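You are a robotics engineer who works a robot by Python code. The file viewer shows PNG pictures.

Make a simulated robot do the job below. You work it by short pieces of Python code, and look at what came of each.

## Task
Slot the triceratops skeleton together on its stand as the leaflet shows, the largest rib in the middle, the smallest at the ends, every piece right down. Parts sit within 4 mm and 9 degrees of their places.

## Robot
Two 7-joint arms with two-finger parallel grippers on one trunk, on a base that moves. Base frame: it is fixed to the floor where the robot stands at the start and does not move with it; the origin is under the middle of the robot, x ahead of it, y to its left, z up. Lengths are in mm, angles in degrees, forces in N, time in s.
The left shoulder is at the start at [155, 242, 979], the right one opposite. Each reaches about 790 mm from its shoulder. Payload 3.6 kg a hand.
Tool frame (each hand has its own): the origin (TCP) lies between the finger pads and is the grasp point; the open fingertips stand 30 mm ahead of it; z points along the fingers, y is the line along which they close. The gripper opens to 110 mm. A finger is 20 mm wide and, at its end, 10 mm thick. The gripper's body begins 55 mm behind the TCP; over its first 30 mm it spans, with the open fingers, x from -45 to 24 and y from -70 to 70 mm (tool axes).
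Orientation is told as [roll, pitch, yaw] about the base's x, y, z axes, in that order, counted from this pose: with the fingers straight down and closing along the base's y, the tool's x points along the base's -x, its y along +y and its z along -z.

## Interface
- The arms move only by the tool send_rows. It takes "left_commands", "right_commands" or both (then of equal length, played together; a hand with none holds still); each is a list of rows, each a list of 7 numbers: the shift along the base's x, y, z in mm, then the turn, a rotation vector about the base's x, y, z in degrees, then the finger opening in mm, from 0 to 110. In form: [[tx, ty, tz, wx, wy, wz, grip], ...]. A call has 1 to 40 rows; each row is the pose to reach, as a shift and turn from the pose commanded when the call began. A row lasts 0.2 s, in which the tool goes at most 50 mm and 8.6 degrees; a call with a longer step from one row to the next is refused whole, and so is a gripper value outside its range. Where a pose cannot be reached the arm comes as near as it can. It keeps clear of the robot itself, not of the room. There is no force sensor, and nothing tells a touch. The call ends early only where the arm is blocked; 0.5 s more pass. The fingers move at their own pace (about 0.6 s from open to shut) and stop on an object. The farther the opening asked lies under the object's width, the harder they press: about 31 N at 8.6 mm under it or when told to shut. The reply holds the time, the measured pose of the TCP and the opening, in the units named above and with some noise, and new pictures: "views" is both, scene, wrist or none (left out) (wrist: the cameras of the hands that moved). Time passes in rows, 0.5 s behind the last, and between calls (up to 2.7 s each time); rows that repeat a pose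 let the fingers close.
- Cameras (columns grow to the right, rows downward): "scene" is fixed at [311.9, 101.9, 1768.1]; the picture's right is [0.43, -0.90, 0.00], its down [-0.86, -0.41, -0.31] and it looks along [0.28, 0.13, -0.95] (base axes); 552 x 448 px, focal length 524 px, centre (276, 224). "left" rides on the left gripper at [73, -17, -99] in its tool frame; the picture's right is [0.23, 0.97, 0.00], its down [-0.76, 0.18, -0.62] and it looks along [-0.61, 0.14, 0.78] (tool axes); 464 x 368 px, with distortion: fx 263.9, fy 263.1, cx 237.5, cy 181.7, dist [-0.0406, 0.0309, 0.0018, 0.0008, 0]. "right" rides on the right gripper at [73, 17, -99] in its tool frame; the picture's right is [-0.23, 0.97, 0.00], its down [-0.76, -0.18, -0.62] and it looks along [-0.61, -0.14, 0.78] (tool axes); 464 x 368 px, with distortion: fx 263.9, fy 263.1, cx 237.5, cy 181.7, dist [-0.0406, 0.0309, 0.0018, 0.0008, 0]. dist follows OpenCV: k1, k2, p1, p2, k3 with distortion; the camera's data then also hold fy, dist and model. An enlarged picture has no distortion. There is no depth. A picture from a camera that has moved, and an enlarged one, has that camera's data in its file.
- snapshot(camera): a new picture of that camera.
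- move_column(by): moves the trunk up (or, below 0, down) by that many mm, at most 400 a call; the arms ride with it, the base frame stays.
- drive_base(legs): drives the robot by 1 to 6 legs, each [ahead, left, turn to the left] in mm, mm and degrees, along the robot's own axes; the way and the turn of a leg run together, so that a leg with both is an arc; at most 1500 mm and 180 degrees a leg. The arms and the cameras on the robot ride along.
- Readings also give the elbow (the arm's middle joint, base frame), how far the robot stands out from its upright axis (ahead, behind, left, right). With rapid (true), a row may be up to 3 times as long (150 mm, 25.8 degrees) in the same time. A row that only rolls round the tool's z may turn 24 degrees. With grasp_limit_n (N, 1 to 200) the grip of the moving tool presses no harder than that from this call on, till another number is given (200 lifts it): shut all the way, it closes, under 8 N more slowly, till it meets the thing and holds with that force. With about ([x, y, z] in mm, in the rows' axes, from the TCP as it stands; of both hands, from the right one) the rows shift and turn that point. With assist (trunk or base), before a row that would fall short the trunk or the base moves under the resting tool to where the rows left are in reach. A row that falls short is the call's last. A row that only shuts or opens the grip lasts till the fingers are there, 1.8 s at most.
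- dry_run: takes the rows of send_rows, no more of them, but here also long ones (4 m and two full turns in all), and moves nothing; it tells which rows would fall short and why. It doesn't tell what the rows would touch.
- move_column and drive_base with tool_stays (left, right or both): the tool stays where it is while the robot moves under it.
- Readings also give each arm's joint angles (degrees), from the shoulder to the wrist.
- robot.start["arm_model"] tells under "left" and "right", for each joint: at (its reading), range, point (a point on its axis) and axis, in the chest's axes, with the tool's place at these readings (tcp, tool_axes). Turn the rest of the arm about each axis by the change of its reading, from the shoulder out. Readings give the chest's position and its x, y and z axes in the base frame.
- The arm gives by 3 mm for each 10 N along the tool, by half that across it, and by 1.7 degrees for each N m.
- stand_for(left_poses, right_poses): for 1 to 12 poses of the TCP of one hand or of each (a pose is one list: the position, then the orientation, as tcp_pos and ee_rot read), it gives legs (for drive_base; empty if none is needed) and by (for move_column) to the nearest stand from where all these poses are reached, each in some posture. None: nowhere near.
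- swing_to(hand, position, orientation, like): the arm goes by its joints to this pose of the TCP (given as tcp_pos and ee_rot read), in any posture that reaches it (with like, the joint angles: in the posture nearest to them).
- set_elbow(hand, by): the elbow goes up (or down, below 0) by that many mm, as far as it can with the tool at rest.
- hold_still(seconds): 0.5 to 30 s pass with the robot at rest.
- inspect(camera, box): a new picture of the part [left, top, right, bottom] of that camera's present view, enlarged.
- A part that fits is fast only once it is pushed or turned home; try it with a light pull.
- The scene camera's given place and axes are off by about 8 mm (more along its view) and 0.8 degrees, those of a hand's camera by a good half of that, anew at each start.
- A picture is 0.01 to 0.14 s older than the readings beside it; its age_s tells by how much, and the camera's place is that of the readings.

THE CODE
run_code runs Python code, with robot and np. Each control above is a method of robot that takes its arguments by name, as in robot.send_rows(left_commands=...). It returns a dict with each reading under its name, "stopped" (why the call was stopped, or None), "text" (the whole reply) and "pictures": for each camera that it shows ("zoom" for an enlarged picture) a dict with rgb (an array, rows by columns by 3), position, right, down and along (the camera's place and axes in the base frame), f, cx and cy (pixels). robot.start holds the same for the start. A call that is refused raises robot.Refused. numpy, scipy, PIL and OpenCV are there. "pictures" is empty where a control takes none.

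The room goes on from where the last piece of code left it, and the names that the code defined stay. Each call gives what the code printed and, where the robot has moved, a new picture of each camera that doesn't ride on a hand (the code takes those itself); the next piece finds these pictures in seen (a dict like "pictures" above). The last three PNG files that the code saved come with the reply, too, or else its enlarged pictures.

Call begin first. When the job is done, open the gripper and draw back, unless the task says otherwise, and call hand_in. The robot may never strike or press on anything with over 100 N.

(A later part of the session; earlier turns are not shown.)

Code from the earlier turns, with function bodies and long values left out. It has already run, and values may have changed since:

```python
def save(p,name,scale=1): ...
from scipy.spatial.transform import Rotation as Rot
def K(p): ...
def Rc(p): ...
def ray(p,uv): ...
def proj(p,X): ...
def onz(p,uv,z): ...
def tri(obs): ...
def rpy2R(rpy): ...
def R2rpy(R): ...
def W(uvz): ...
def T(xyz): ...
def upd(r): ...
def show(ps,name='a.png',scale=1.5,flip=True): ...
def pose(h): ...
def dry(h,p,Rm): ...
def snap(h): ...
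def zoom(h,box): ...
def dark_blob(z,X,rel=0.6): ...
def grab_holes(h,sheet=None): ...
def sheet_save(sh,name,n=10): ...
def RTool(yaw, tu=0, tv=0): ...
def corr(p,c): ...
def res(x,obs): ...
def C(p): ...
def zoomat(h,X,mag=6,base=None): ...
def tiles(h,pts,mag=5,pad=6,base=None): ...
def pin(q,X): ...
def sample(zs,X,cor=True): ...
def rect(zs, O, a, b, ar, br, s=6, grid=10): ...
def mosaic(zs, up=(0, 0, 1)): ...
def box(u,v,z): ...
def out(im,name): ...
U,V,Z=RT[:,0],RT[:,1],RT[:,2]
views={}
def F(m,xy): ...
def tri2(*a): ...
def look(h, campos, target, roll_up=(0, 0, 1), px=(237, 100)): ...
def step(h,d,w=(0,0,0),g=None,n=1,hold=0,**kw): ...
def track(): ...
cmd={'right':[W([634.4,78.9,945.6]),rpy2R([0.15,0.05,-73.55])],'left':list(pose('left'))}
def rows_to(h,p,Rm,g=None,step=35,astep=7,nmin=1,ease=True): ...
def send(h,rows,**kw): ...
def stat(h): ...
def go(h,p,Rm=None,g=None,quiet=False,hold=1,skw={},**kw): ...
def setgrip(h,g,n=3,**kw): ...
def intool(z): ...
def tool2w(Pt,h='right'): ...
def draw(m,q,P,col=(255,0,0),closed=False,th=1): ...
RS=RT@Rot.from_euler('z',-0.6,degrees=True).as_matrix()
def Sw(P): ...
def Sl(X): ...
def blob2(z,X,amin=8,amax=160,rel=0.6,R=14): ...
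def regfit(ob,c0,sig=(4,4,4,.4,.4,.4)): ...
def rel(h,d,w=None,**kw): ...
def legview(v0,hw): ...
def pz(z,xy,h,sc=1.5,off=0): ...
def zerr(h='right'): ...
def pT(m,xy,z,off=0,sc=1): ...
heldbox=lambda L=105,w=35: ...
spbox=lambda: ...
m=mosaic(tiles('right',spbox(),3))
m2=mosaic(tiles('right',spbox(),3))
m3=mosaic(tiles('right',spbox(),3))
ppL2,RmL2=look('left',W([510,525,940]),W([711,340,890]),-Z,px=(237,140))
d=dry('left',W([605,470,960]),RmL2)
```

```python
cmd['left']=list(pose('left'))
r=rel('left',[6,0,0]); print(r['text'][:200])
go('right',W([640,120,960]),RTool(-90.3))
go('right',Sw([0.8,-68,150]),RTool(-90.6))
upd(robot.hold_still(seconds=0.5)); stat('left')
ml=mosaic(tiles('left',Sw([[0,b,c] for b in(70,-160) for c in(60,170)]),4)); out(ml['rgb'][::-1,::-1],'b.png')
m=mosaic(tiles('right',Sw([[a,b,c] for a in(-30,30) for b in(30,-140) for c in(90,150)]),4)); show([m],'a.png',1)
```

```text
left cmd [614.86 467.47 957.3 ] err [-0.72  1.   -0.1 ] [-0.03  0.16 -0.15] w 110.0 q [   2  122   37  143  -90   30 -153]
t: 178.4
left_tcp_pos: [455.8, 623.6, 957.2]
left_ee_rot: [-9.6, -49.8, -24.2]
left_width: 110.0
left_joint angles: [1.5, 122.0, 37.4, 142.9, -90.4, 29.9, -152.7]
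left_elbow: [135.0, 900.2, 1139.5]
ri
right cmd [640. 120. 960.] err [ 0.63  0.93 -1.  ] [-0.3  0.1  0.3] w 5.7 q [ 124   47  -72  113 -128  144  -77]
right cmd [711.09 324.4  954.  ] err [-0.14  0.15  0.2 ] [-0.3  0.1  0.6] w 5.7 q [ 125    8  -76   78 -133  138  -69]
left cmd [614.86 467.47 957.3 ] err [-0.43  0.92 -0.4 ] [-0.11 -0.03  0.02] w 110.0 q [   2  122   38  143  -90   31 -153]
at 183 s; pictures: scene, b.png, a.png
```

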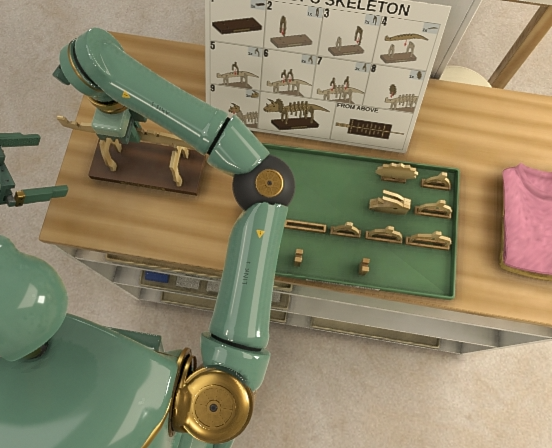

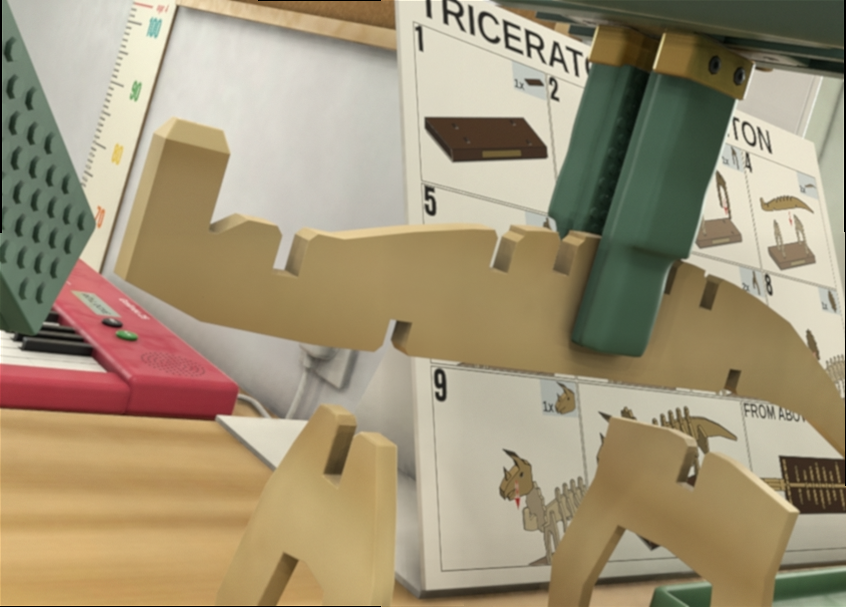

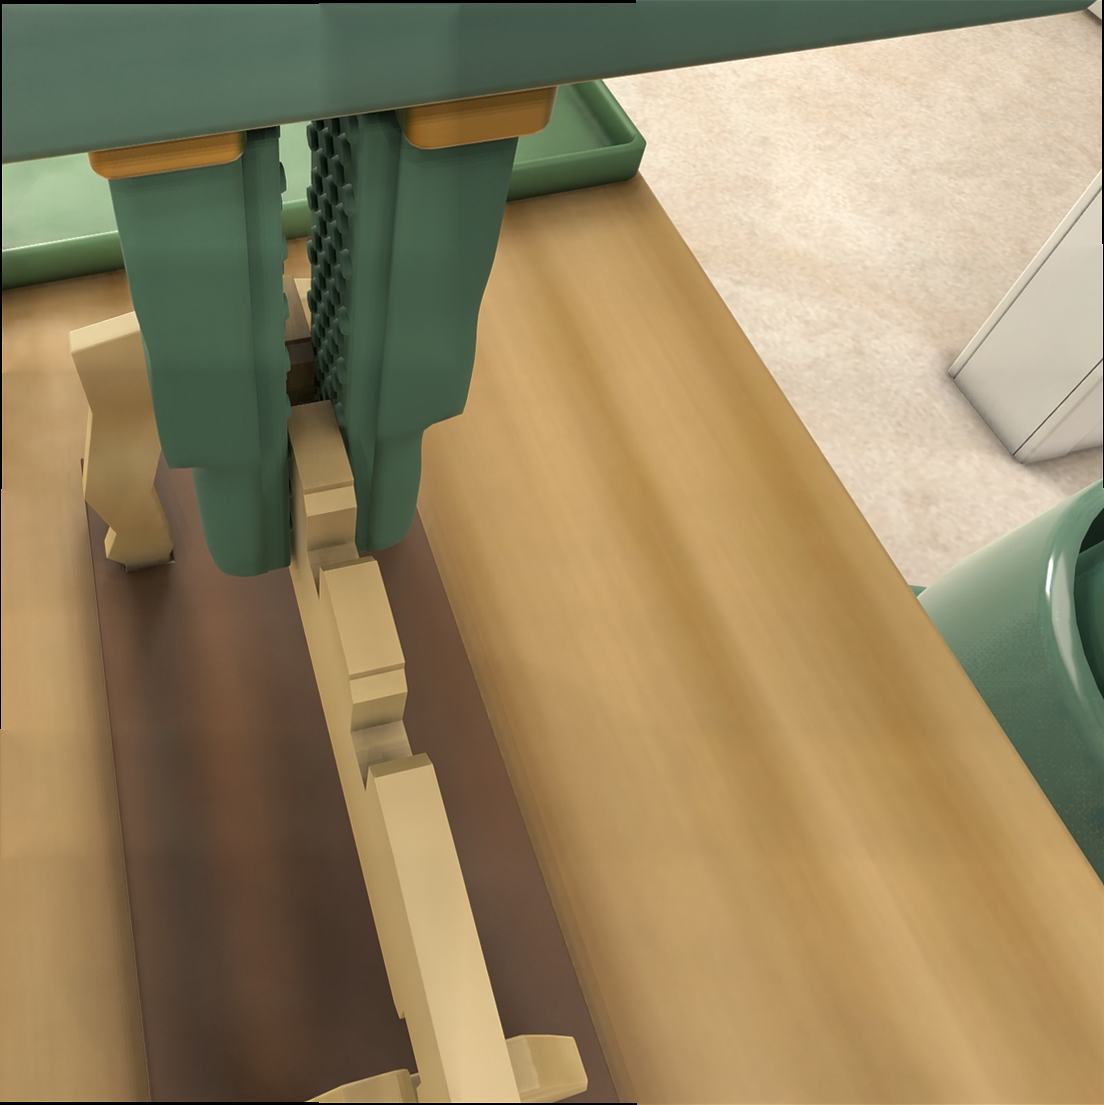

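```python
rel('right',[0,0,-15],[0,0,-0.3],step=6,hold=2)
def spview(zc=94):
    ims=[]
    for v0 in (0,-136.2):
        z=[zoomat('left',Sw([0,v0,zc]),6)]
        ims.append(rect(z,Sw([-3,v0,0]),-RS[:,1],Z,(-22,22),(zc-18,zc+18),14,grid=5))
    out(np.hstack(ims),'a.png')
    zs=[zoomat('right',Sw([0,0,94]),5),zoomat('right',Sw([15,-136,90]),5)]
    show(zs,'b.png',1.5); return zs
zs=spview()
```

```text
right cmd [711.09 324.4  939.  ] err [ 1.48 -0.75  0.1 ] [-0.3  0.3  0.3] w 5.7 q [ 123    9  -76   80 -133  136  -67]
at 185 s; pictures: scene, a.png, b.png
```

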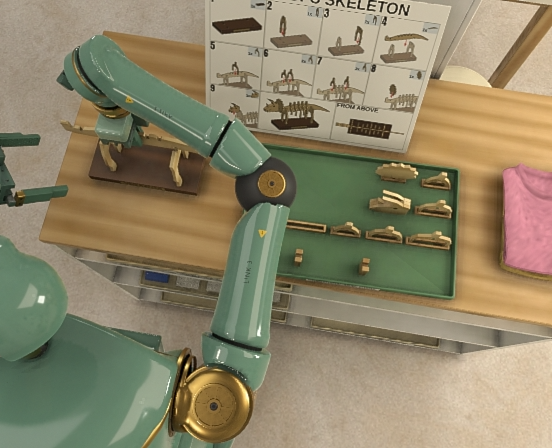

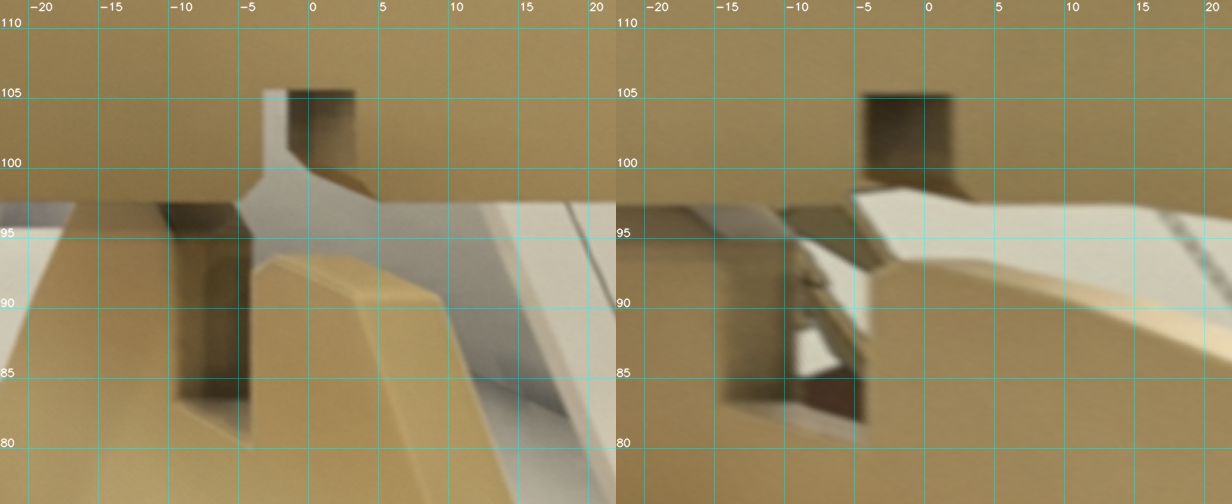

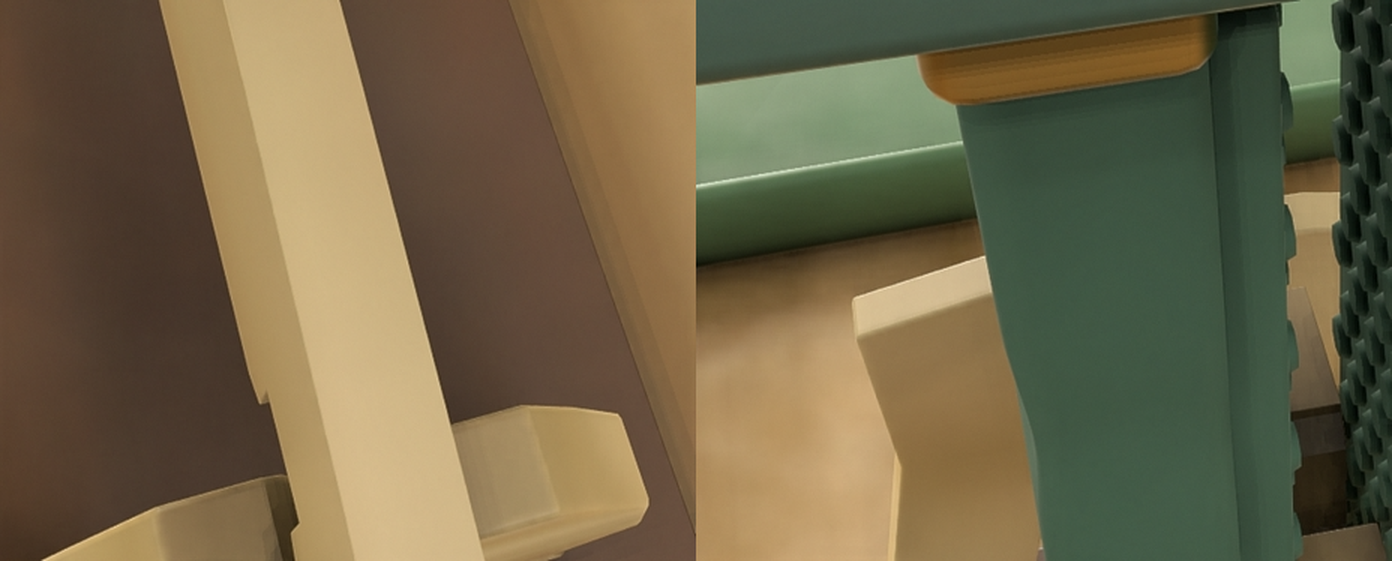

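```python
print('spine far face, notch corners',pz(zs[0],(259,403),97.5),pz(zs[0],(293,531),97.5),pz(zs[0],(160,0),97.5))
print('leg top corners',pz(zs[0],(157,507),94),pz(zs[0],(527,405),94),pz(zs[0],(557,512),94),pz(zs[0],(262,477),94))
print('hind corner',pz(zs[1],(853,297),89,off=696),pz(zs[1],(858,340),89,off=696))
print('cam',Sl(C(zs[0])['position']))
mm=mosaic(tiles('right',Sw([[a,b,c] for a in(-6,6) for b in(-5,-70) for c in(97,135)]),5)); show([mm],'a.png',1); print(mm['rgb'].shape)
```

```text
spine far face, notch corners [ 4.12 -6.03 97.5 ] [ 3.96  0.63 97.5 ] [  4.18 -30.34  97.5 ]
leg top corners [11.33 -2.58 94.  ] [-12.51  -2.42  94.  ] [-12.28   3.23  94.  ] [ 4.68 -2.59 94.  ]
hind corner [  34.47 -139.03   89.  ] [  34.44 -132.97   89.  ]
cam [ 17.34   7.12 235.23]
(912, 466, 3)
at 185 s; pictures: a.png
```

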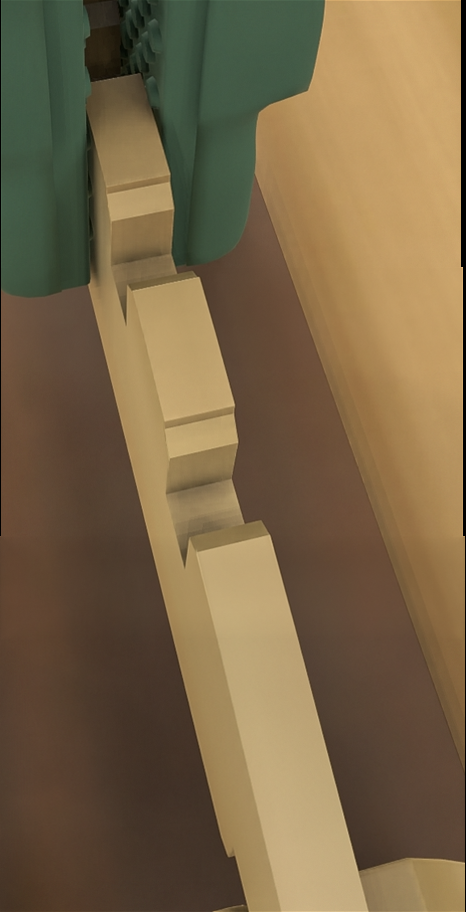

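```python
print('bottom edge',pz(mm,(90,287),97.5,sc=1),pz(mm,(227,855),97.5,sc=1))
rel('right',[-1.6,2.8,-1.5],step=2,hold=2)
zs=spview()
```

```text
bottom edge [  4.03 -64.08  97.5 ] [ 4.17 -6.14 97.5 ]
right cmd [709.52 327.21 937.5 ] err [0.13 0.32 0.2 ] [-0.3  0.3  0.3] w 5.7 q [ 123    8  -76   80 -133  136  -67]
at 186 s; pictures: scene, a.png, b.png
```

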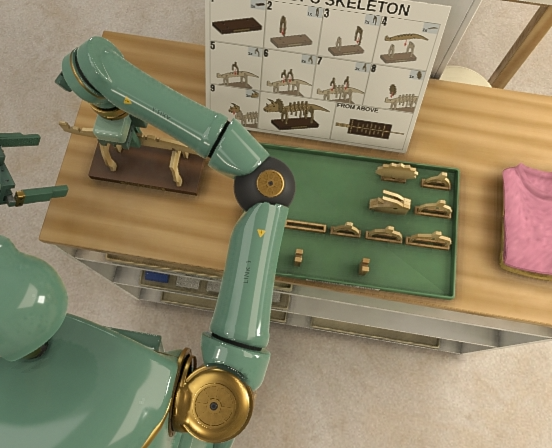

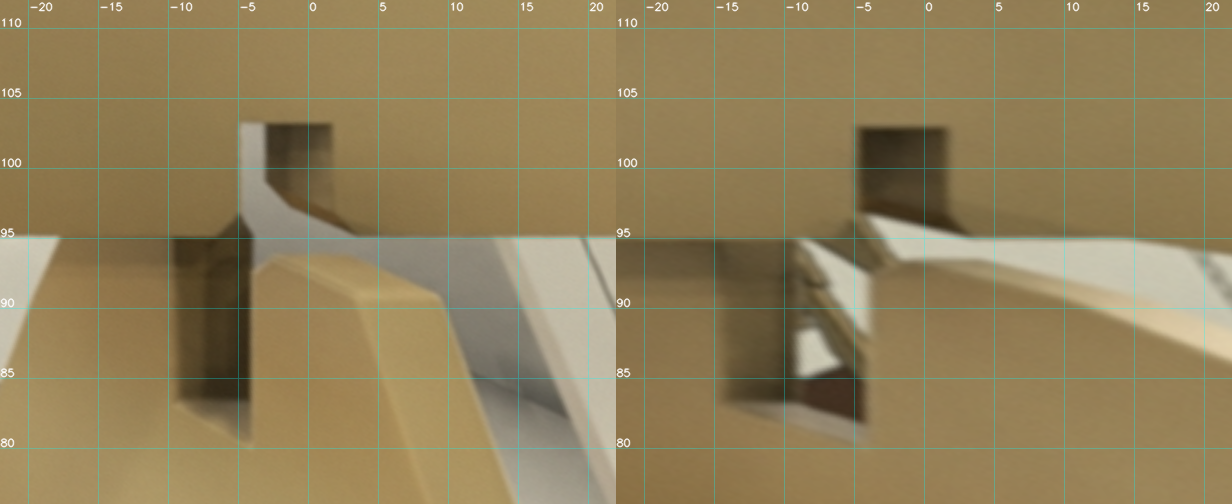

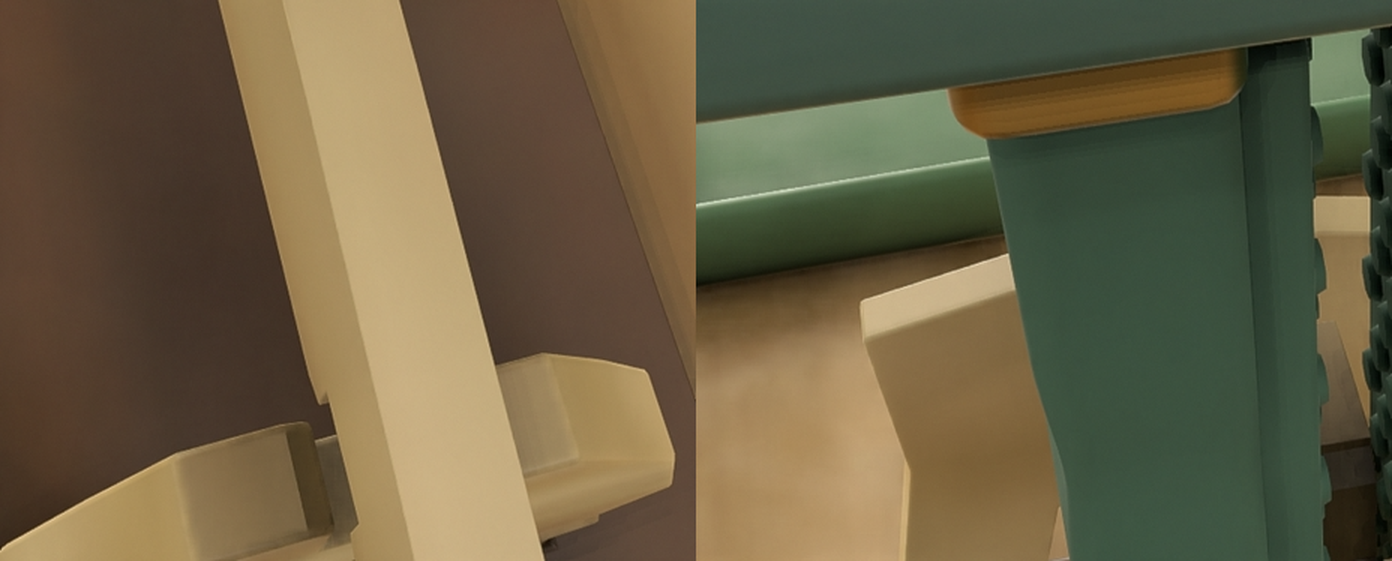

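```python
print('spine far face',pz(zs[0],(318,402),95.2),'leg',pz(zs[0],(176,455),94),pz(zs[0],(545,353),94))
def descend(total,st=2.5,lim=3.0):
    done=0
    while done<total-1e-6:
        s_=min(st,total-done); rel('right',[0,0,-s_],step=1.5); done+=s_
        if zerr()>lim: break
    return done
print(descend(27.5))
zs=spview(88)
```

```text
spine far face [ 1.09 -3.07 95.2 ] leg [10.13 -2.49 94.  ] [-13.57  -2.48  94.  ]
right cmd [709.52 327.21 935.  ] err [ 0.67  0.37 -0.2 ] [-0.3  0.3  0.3] w 5.7 q [ 122    8  -76   80 -133  136  -66]
right cmd [709.52 327.21 932.5 ] err [ 1.33 -0.55 -0.7 ] [-0.3  0.3  0.3] w 5.7 q [ 122    8  -76   80 -134  136  -66]
right cmd [709.52 327.21 930.  ] err [-0.44 -0.55 -0.4 ] [-0.3  0.3  0.3] w 5.7 q [ 122    9  -76   81 -134  135  -66]
right cmd [709.52 327.21 927.5 ] err [ 1.91  1.05 -0.5 ] [-0.3  0.3  0.3] w 5.7 q [ 121    9  -76   81 -134  135  -66]
right cmd [709.52 327.21 925.  ] err [ 0.18  0.83 -0.1 ] [-0.3  0.3  0.3] w 5.7 q [ 121    9  -76   81 -134  135  -65]
right cmd [709.52 327.21 922.5 ] err [2.06 0.48 0.7 ] [-0.3  0.3  0.3] w 5.7 q [ 121    9  -77   81 -134  135  -65]
right cmd [709.52 327.21 920.  ] err [ 0.76  1.39 -0.8 ] [-0.3  0.3  0.3] w 5.7 q [ 120    9  -76   82 -134  134  -65]
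right cmd [709.52 327.21 917.5 ] err [-1.13  0.28  0.2 ] [-0.3  0.3  0.3] w 5.7 q [ 120    9  -77   82 -134  134  -64]
right cmd [709.52 327.21 915.  ] err [-0.24 -0.92  0.7 ] [-0.3  0.2  0.3] w 5.7 q [ 120    9  -77   82 -134  134  -64]
right cmd [709.52 327.21 912.5 ] err [-0.28 -0.7   3.1 ] [-0.2  0.   0.6] w 5.7 q [ 120    9  -77   82 -134  134  -64]
25.0
at 197 s; pictures: scene, a.png, b.png
```

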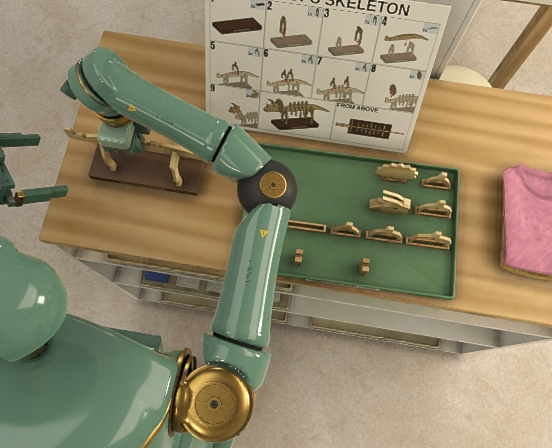

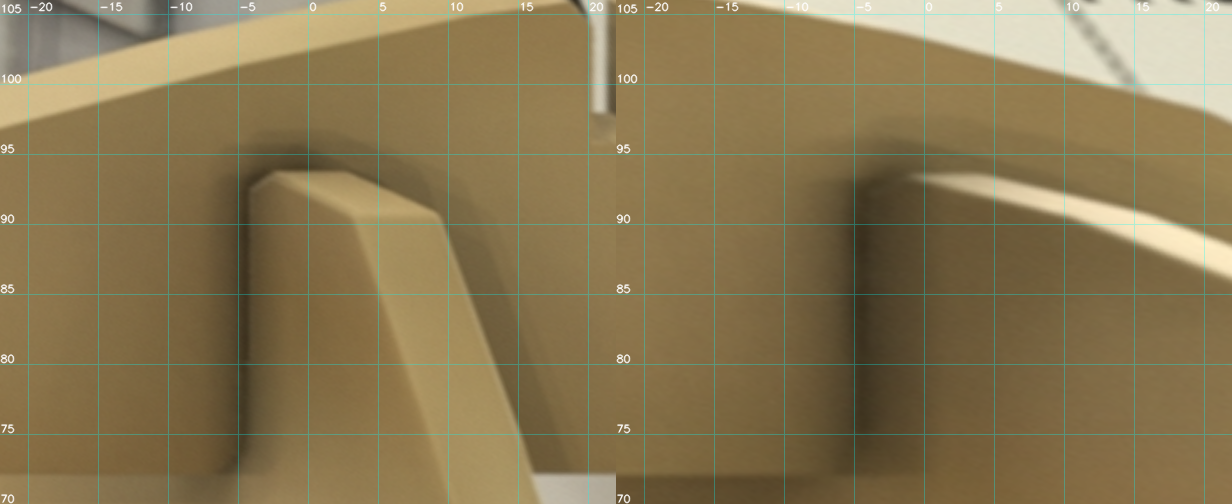

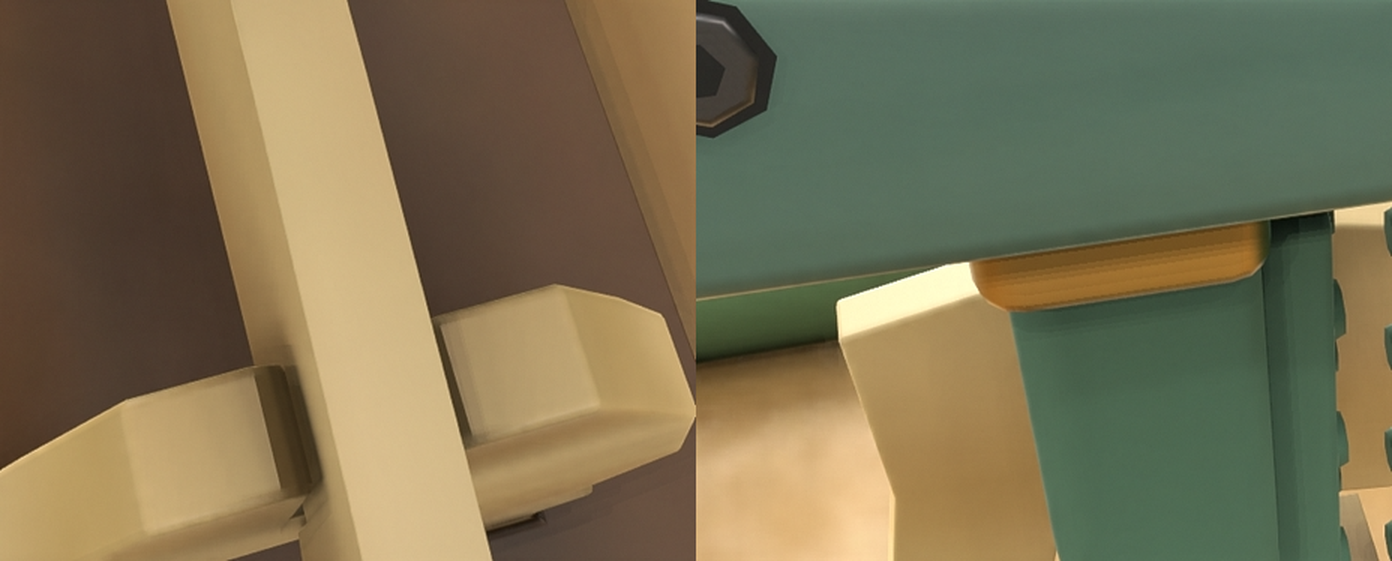

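```python
rel('right',[0,0,-3.5],step=1.5,hold=2)
rel('right',[0,0,6],step=3)
setgrip('right',26)
rel('right',[0,0,55],step=20)
zl=tiles('left',Sw([[0,b,c] for b in(70,-160) for c in(60,125)]),5)
out(rect(zl,Sw([-3,0,0]),-RS[:,1],Z,(-80,160),(60,125),6),'b.png')
go('right',W([620,50,970]),RTool(-70),g=110)
d=dry('right',W([580,-160,930]),RTool(-35)); print(d)
```

```text
right cmd [709.52 327.21 909.  ] err [-0.54 -0.52  6.6 ] [-0.2 -0.1  0.5] w 5.7 q [ 120    9  -77   82 -134  134  -64]
right cmd [709.52 327.21 915.  ] err [-0.61 -1.12  0.9 ] [-0.3  0.2  0.4] w 5.7 q [ 120    9  -77   82 -134  134  -64]
right cmd [709.52 327.21 915.  ] err [-0.36 -0.99  0.9 ] [-0.3  0.2  0.4] w 25.7 q [ 120    9  -77   82 -134  134  -64]
right cmd [709.52 327.21 970.  ] err [0.04 0.35 0.7 ] [-0.3  0.2  0.4] w 25.7 q [ 128    8  -78   76 -130  137  -69]
right cmd [620.  50. 970.] err [-0.24  0.14  0.2 ] [-0.29  0.21  0.4 ] w 109.8 q [ 135   60  -82  116 -122  142 -106]
right hand would fall short: row 7, 8, 9 (row 7: joint 7 at its end (1 is at the shoulder); short by 5.0 mm and 1.0 degrees; another posture of the arm reaches the last pose; with assist the robot looks for a place from which the rows are in reach)
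at 205 s; pictures: scene, b.png
```

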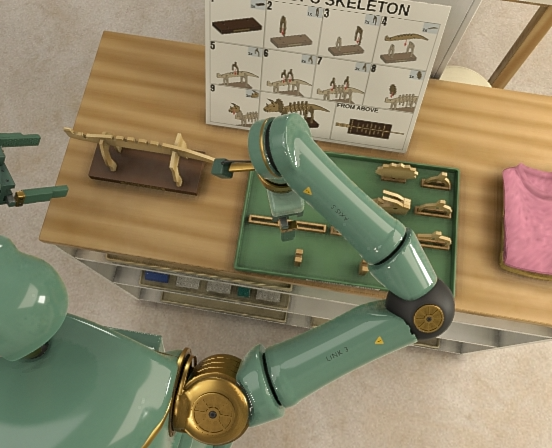

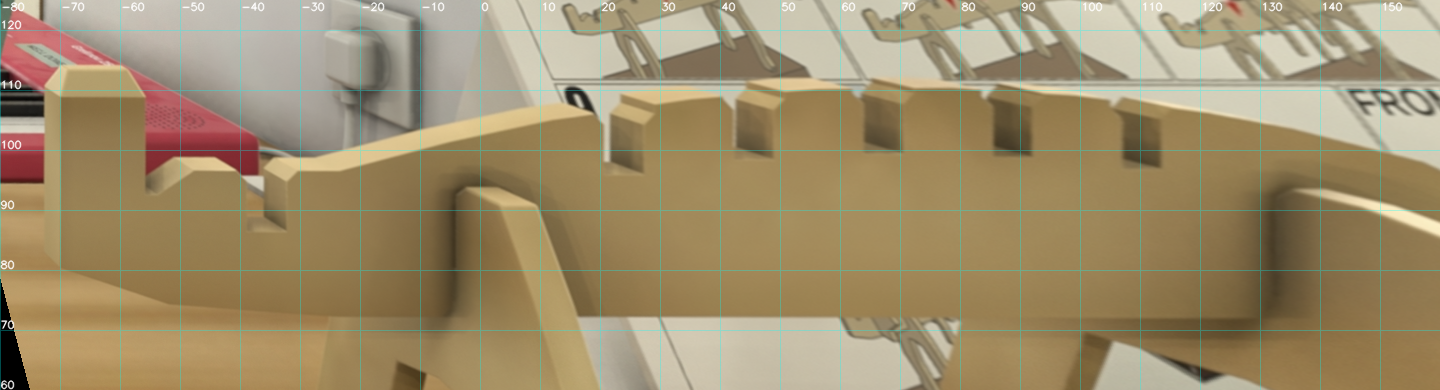

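```python
for pp,yw in [([590,-150,940],-45),([600,-190,940],-55)]:
    print(dry('right',W(pp),RTool(yw)))
go('right',W([590,-150,940]),RTool(-45))
upd(robot.hold_still(seconds=0.5))
views['rbA']=tiles('right',box([625,775],[-290,-50],[785,860]),4)
mRA=mosaic(views['rbA']); print(mRA['rgb'].shape); out(mRA['rgb'][::-1,::-1],'a.png')
```

```text
right hand would fall short: row 8 (row 8: joint 1, 7 at its end (1 is at the shoulder); short by 7.0 mm and 1.0 degrees; another posture of the arm reaches the last pose; with assist the robot looks for a place from which the rows are in reach)
right hand would fall short: row 9 (row 9: joint 1, 7 at its end (1 is at the shoulder); short by 7.0 mm and 0.0 degrees; another posture of the arm reaches the last pose; with assist the robot looks for a place from which the rows are in reach)
right cmd [ 590. -150.  940.] err [1.49 6.81 1.  ] [-0.21 -0.35 -0.4 ] w 109.8 q [ 164   86 -114  108 -141  151 -174]
(1140, 1100, 3)
at 207 s; pictures: scene, a.png
```

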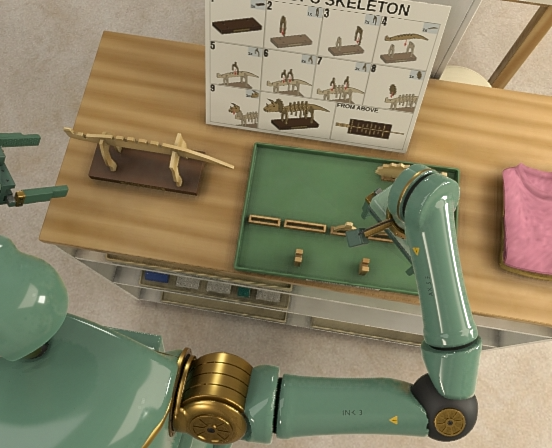

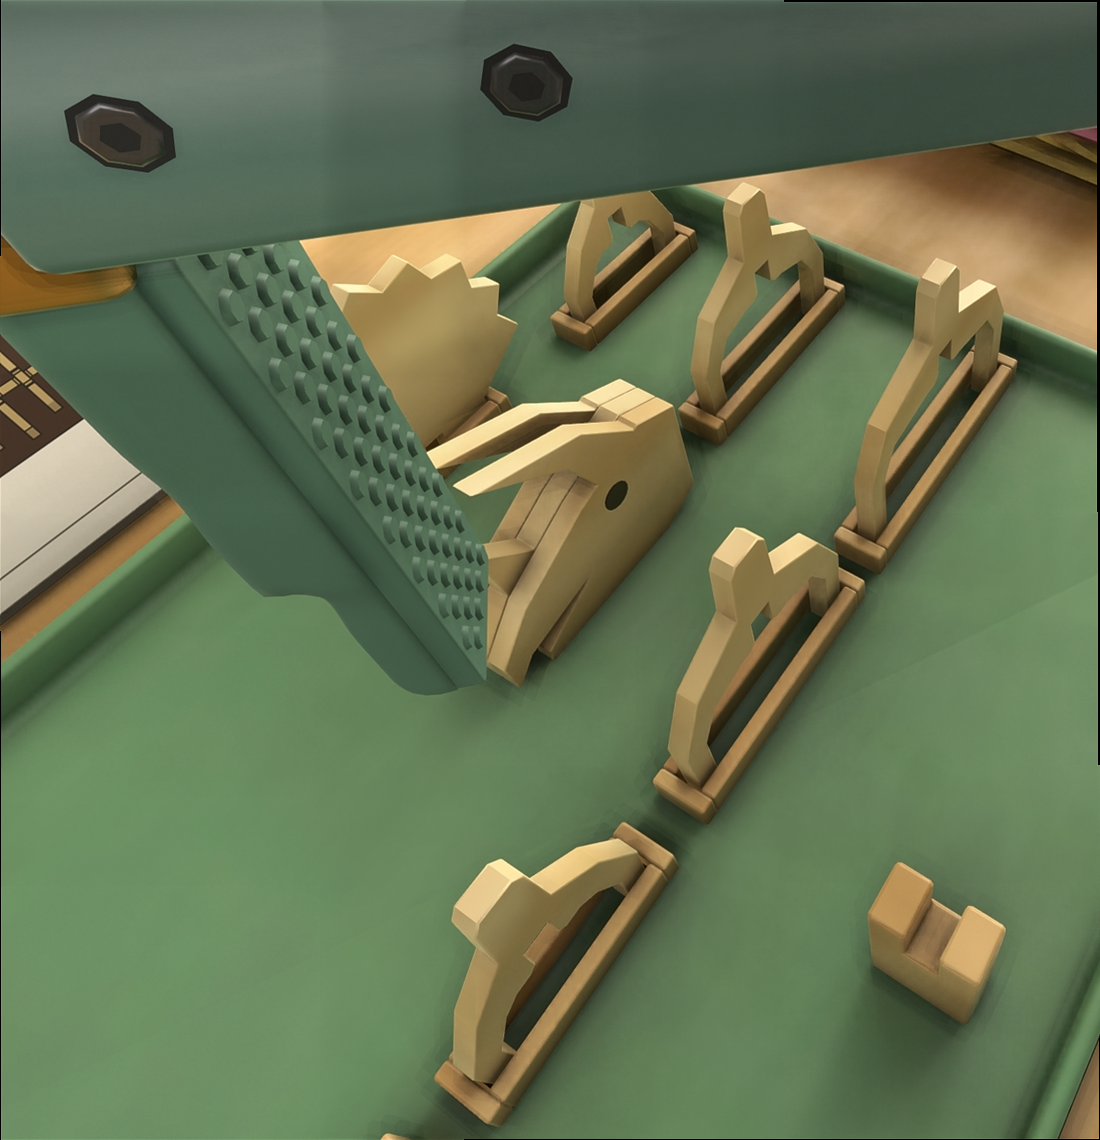

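```python
cmd['right']=list(pose('right'))
def sgo(h,p,Rm=None,**kw):
    if Rm is None: Rm=cmd[h][1]
    d=dry(h,p,Rm)
    if 'every row' not in d: raise RuntimeError(d)
    return go(h,p,Rm,**kw)
sgo('right',W([620,-150,935]),RTool(-75),g=60)
sgo('right',W([637,-232,915]),RTool(-89),g=60)
upd(robot.hold_still(seconds=0.5))
views['rbB']=tiles('right',box([625,715],[-290,-120],[785,860]),4)
mRB=mosaic(views['rbB']); print(mRB['rgb'].shape); out(mRB['rgb'][::-1,::-1],'a.png')
```

```text
right cmd [ 620. -150.  935.] err [-0.96  1.57  0.3 ] [-0.24  0.14 -0.  ] w 59.6 q [ 155   82 -110  102 -137  144 -141]
right cmd [ 637. -232.  915.] err [-0.11 -0.15 -0.7 ] [-0.2  0.1  0.1] w 59.6 q [ 151   82 -110   86 -139  138 -141]
(808, 1096, 3)
at 211 s; pictures: scene, a.png
```

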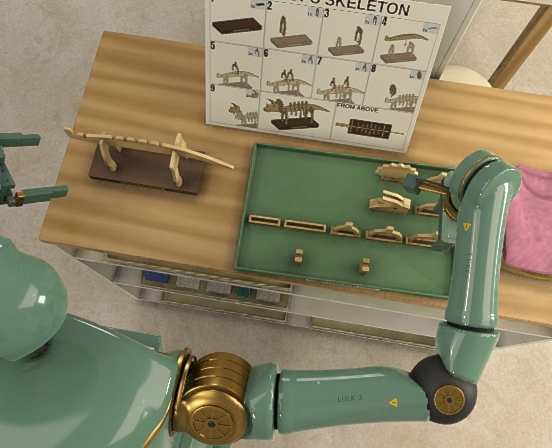

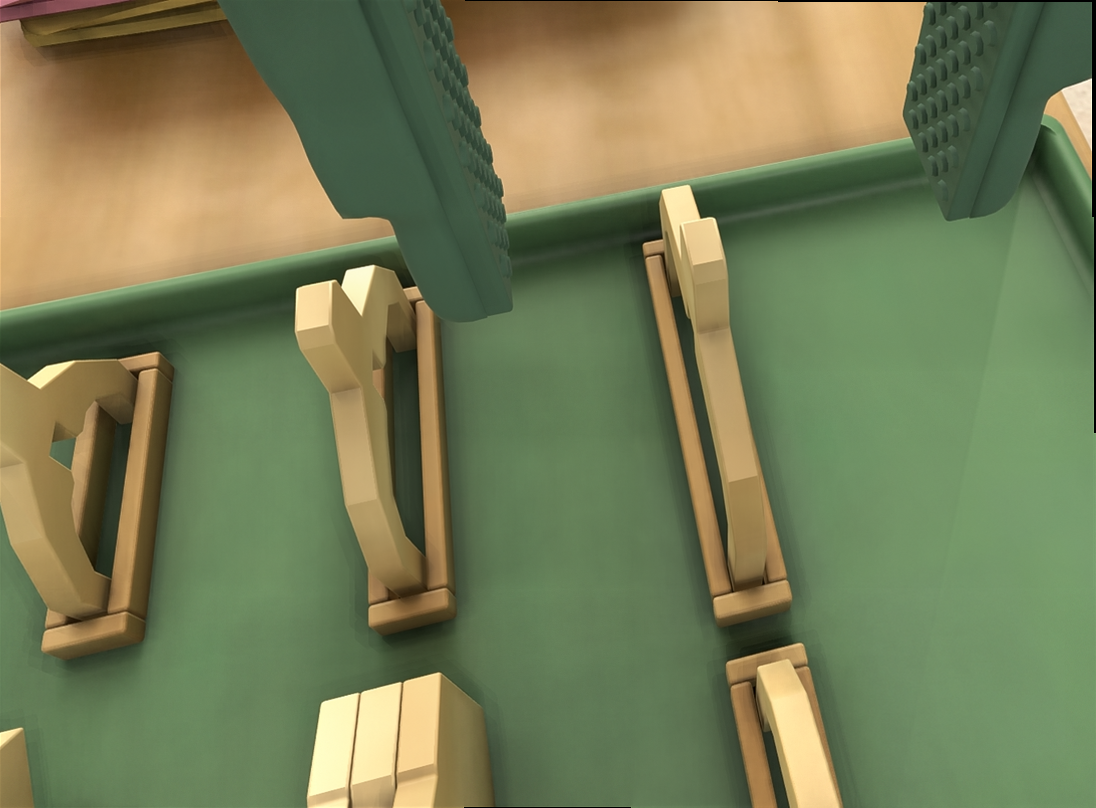

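```python
for n,a,b in [('r3',(921,275),(692,264)),('r3',(937,258),(684,222)),('r3',(953,262),(714,217)),('r3',(938,281),(723,259)),('r4',(727,199),(297,327)),('r4',(742,183),(297,287)),('r4',(757,187),(331,280)),('r4',(742,204),(330,321)),('holder',(876,573),(791,609)),('skull',(618,379),(321,700)),('skull',(671,405),(442,672))]:
    print(n,tri2(mRA,a,mRB,b))
def planeyaw(a): return Rot.from_euler('z',a,degrees=True).as_matrix()
Vp=planeyaw(1.0)@V
a=rect(views['rbA'],W([634.5,-232,0]),-Vp,Z,(-190,55),(780,860),5.5)
b=rect(views['rbA'],W([700,-232,0]),-Vp,Z,(-190,55),(780,860),5.5)
out(np.vstack([a,b]),'a.png')
```

```text
r3 (array([ 639.93, -236.93,  864.55]), [0.13, 0.13])
r3 (array([ 639.87, -244.94,  863.94]), [0.4, 0.4])
r3 (array([ 634.92, -243.85,  865.81]), [0.28, 0.28])
r3 (array([ 634.91, -236.29,  865.57]), [0.05, 0.05])
r4 (array([ 705.62, -244.64,  853.94]), [0.52, 0.52])
r4 (array([ 705.79, -251.83,  854.42]), [0.58, 0.58])
r4 (array([ 699.53, -250.69,  856.51]), [0.59, 0.59])
r4 (array([ 699.88, -243.95,  855.2 ]), [0.46, 0.46])
holder (array([ 630.04, -198.35,  788.21]), [0.45, 0.45])
skull (array([ 708.54, -194.33,  826.68]), [0.39, 0.39])
skull (array([ 689.5 , -193.85,  828.4 ]), [0.42, 0.42])
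at 211 s; pictures: a.png
```

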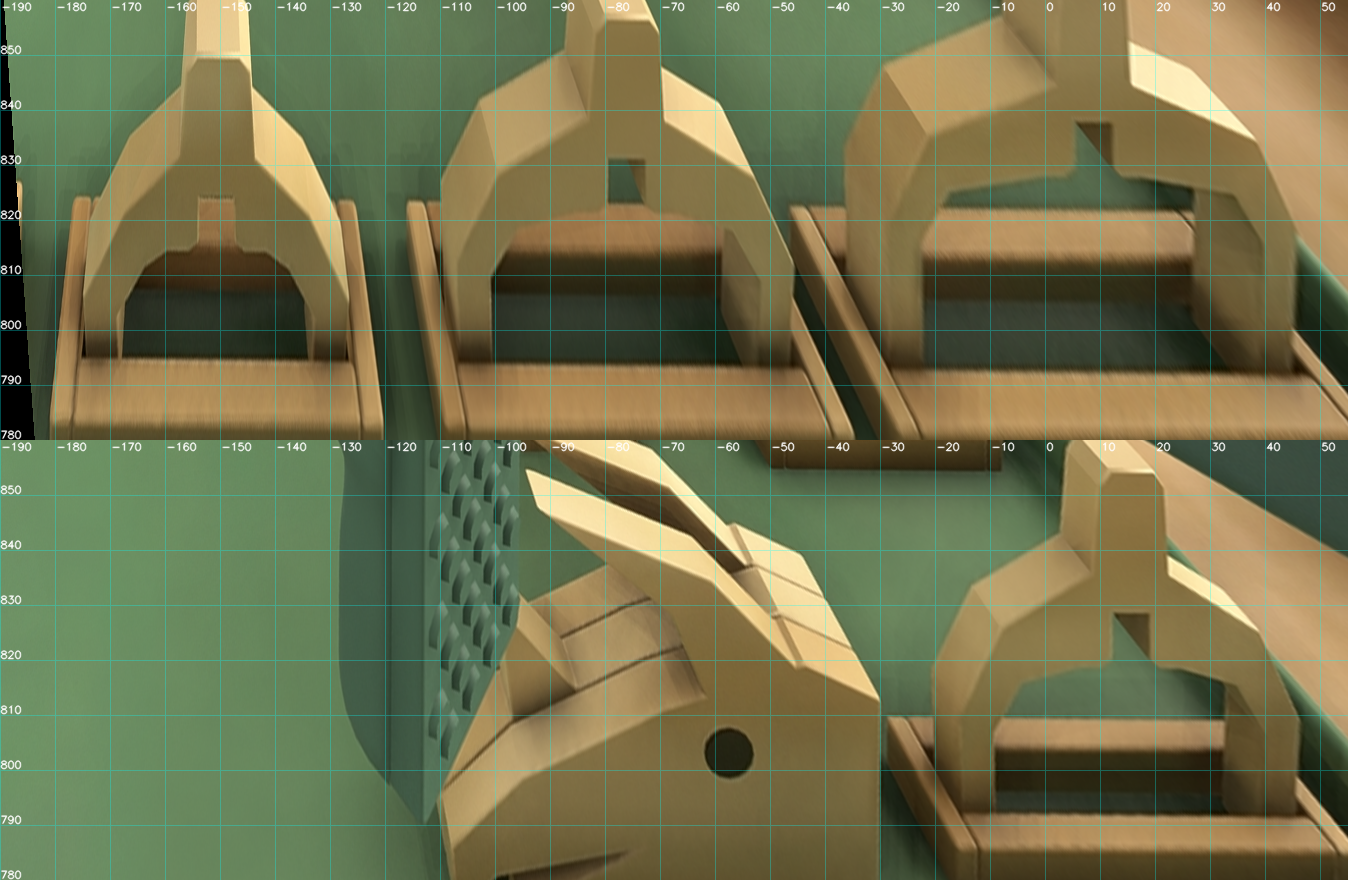

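```python
def ribbox(): return tool2w([[-40,-14,60],[40,14,60],[-10,-14,5],[10,14,5],[40,-14,95],[40,14,95]])
def pickrib(u,v,top,yaw=-89,depth=12,close=True):
    zg=top+29.5-depth
    sgo('right',W([u+0.8,v,zg+22]),RTool(yaw),g=24,step=20)
    go('right',W([u+0.8,v,zg]),step=8)
    m=mosaic(tiles('right',ribbox(),4))
    if not close: show([m],'a.png',1); return m
    return finishpick(m)
def finishpick(m):
    setgrip('right',0,n=5)
    m2=mosaic(tiles('right',ribbox(),4))
    go('right',cmd['right'][0]+[0,0,18],step=5)
    m3=mosaic(tiles('right',ribbox(),4))
    show([m,m2,m3],'a.png',0.9); return m3
m=pickrib(637.4,-240.5,864,close=False)
```

```text
right cmd [ 638.2 -240.5  903.5] err [-1.2  0.6 -0.2] [-0.3   0.09  0.1 ] w 23.6 q [ 149   83 -110   84 -138  135 -140]
right cmd [ 638.2 -240.5  881.5] err [-0.21  1.14 -0.9 ] [-0.3   0.09  0.1 ] w 23.6 q [ 146   84 -110   86 -135  130 -136]
at 213 s; pictures: scene, a.png
```

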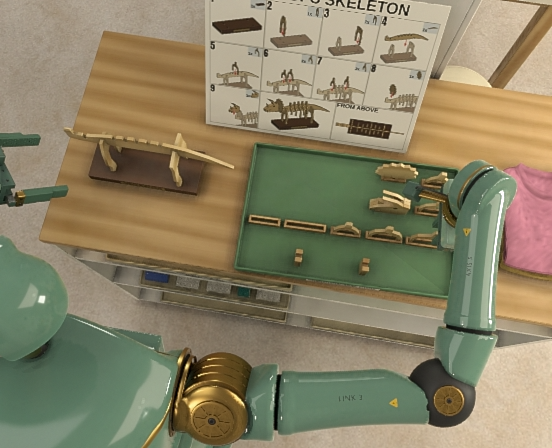

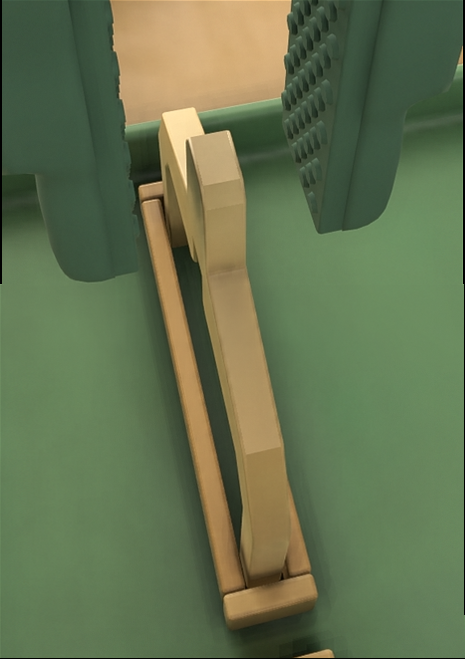

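```python
def ptool(m,xy,zt=None,y=None,sc=1,off=0):
    o,v=ray(intool(m),F(m,((xy[0]-off)/sc,xy[1]/sc)))
    return o+v*((zt-o[2])/v[2] if zt is not None else (y-o[1])/v[1])
print([ptool(m,xy,17) for xy in [(188,139),(229,131),(201,185),(242,177)]])
m3=finishpick(m)
```

```text
[array([-3.73,  1.85, 17.  ]), array([-3.74, -3.82, 17.  ]), array([ 3.7 ,  1.67, 17.  ]), array([ 3.73, -3.81, 17.  ])]
right cmd [ 638.2 -240.5  881.5] err [ 0.15  0.93 -0.5 ] [-0.3   0.19 -0.  ] w 4.6 q [ 146   84 -110   86 -135  130 -137]
right cmd [ 638.2 -240.5  899.5] err [-1.79  2.13  0.7 ] [-0.19 -0.3   0.  ] w 4.6 q [ 148   83 -109   85 -137  134 -139]
at 216 s; pictures: scene, a.png
```

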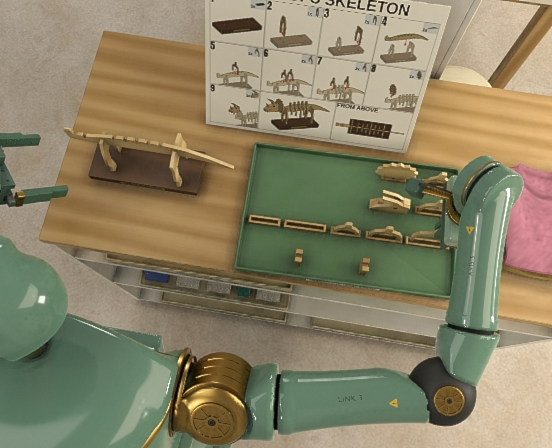

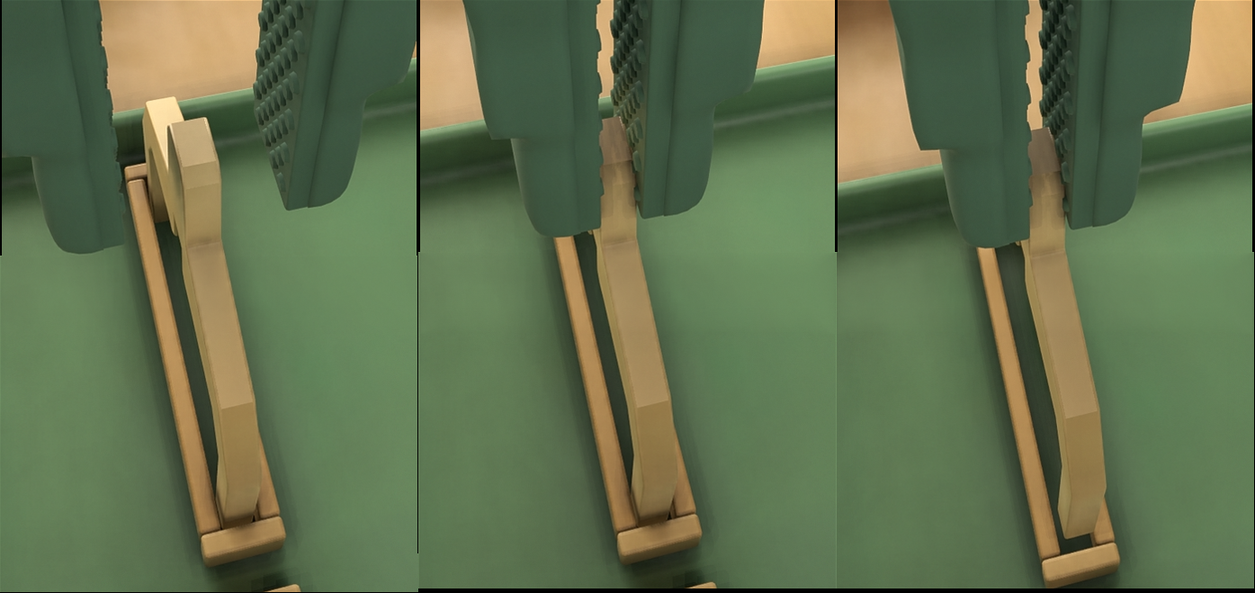

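```python
def carry(vs,zh=975):
    sgo('right',cmd['right'][0]*[1,1,0]+[0,0,965],step=25,quiet=True)
    sgo('right',W([650,-40,1000]),RTool(-85),quiet=True)
    sgo('right',W([675,150,1025]),RTool(-45),quiet=True)
    sgo('right',Sw([0.3,vs+1.5,221]),RTool(-0.6,0.2,0.3),quiet=True)
    sgo('right',Sw([0.3,vs+1.5,zh-804]),step=15,hold=2)
def ribview(vs,zc=112,ext=22):
    zl=[zoomat('left',Sw([0,vs,zc]),6)]
    a=rect(zl,Sw([-3,vs,0]),-RS[:,1],Z,(-ext,ext),(zc-20,zc+20),14,grid=5)
    b=rect(zl,Sw([0,vs+3,0]),-RS[:,0],Z,(-ext,ext),(zc-20,zc+20),14,grid=5)
    out(np.hstack([a,b]),'a.png')
    z=zoomat('right',Sw([-5,vs,zc]),6)
    show([z],'b.png',2); return z
carry(-68.1)
z=ribview(-68.1,116)
```

```text
right cmd [710.6 325.8 975. ] err [ 0.78  0.91 -0.3 ] [ 0.2 -0.1 -0.1] w 4.6 q [ 135    9  -86   76 -115  128 -154]
at 226 s; pictures: scene, a.png, b.png
```

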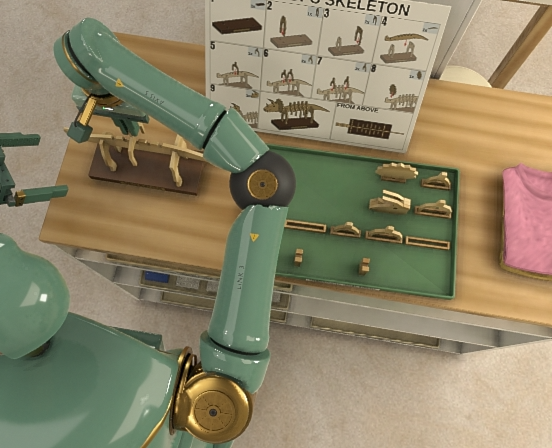

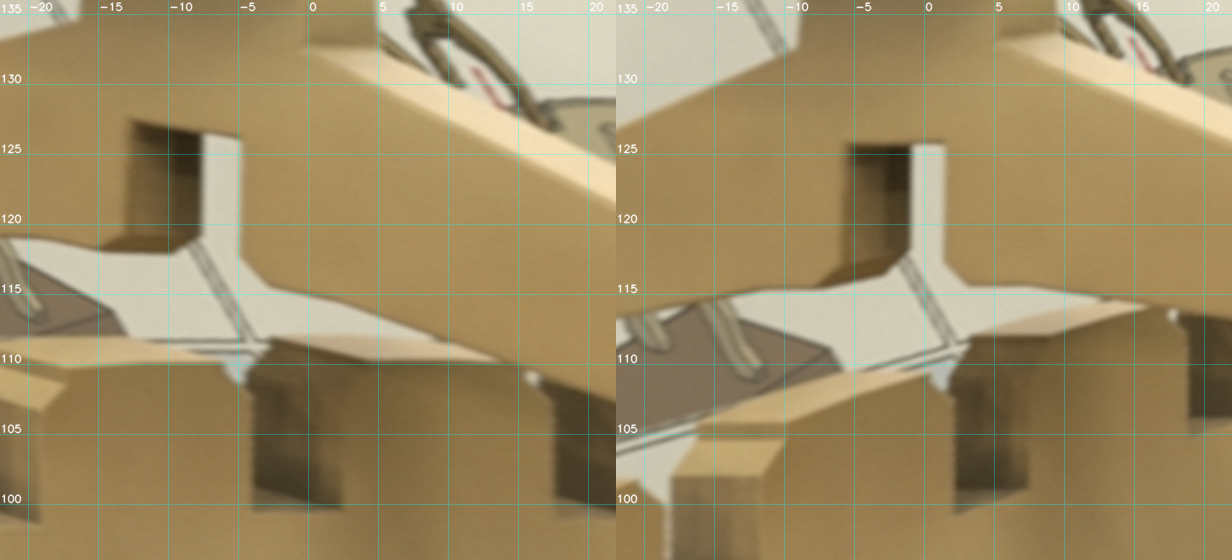

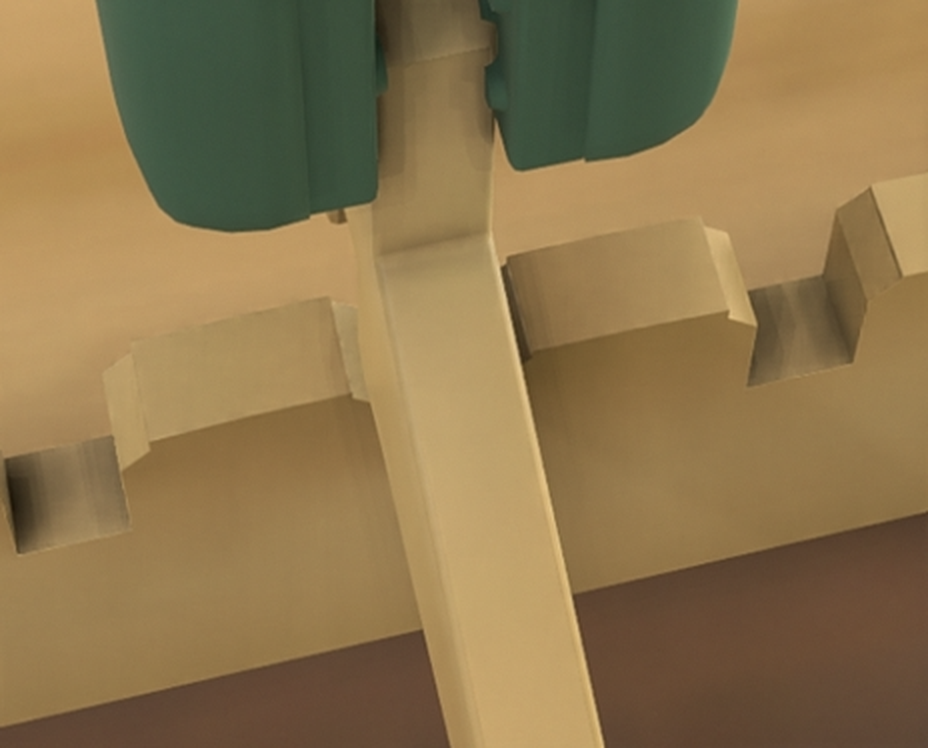

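```python
s2=[pz(z,(19,553),98.8,2),pz(z,(131,526),98.8,2)]; s4=[pz(z,(748,387),99.3,2),pz(z,(853,362),99.3,2)]
rb=[pz(z,(378,259),132.7,2),pz(z,(491,232),132.7,2)]
print(s2,s4,rb); print('slot',np.mean(s2+s4,0)+[3,0,0],'rib',np.mean(rb,0)+[6.6,0,0])
print('spine bottom',pz(z,(0,726),72.2,2),pz(z,(927,513),72.2,2),'top',pz(z,(349,396),110.2,2),pz(z,(329,297),110.2,2),pz(z,(533,350),110.2,2),pz(z,(507,258),110.2,2))
print(Sl(C(z)['position']))
```

```text
[array([ -2.27, -42.87,  98.8 ]), array([ -2.17, -49.33,  98.8 ])] [array([ -2.42, -85.91,  99.3 ]), array([ -2.35, -92.37,  99.3 ])] [array([ -5.65, -63.71, 132.7 ]), array([ -5.52, -69.38, 132.7 ])]
slot [  0.7  -67.62  99.05] rib [  1.02 -66.54 132.7 ]
spine bottom [ -2.26 -38.67  72.2 ] [  -2.52 -100.26   72.2 ] top [ -2.35 -62.34 110.2 ] [  3.65 -62.49 110.2 ] [ -2.06 -72.81 110.2 ] [  3.66 -72.75 110.2 ]
[-72.88 -51.7  271.13]
at 226 s; pictures: none, as the robot has not moved
```

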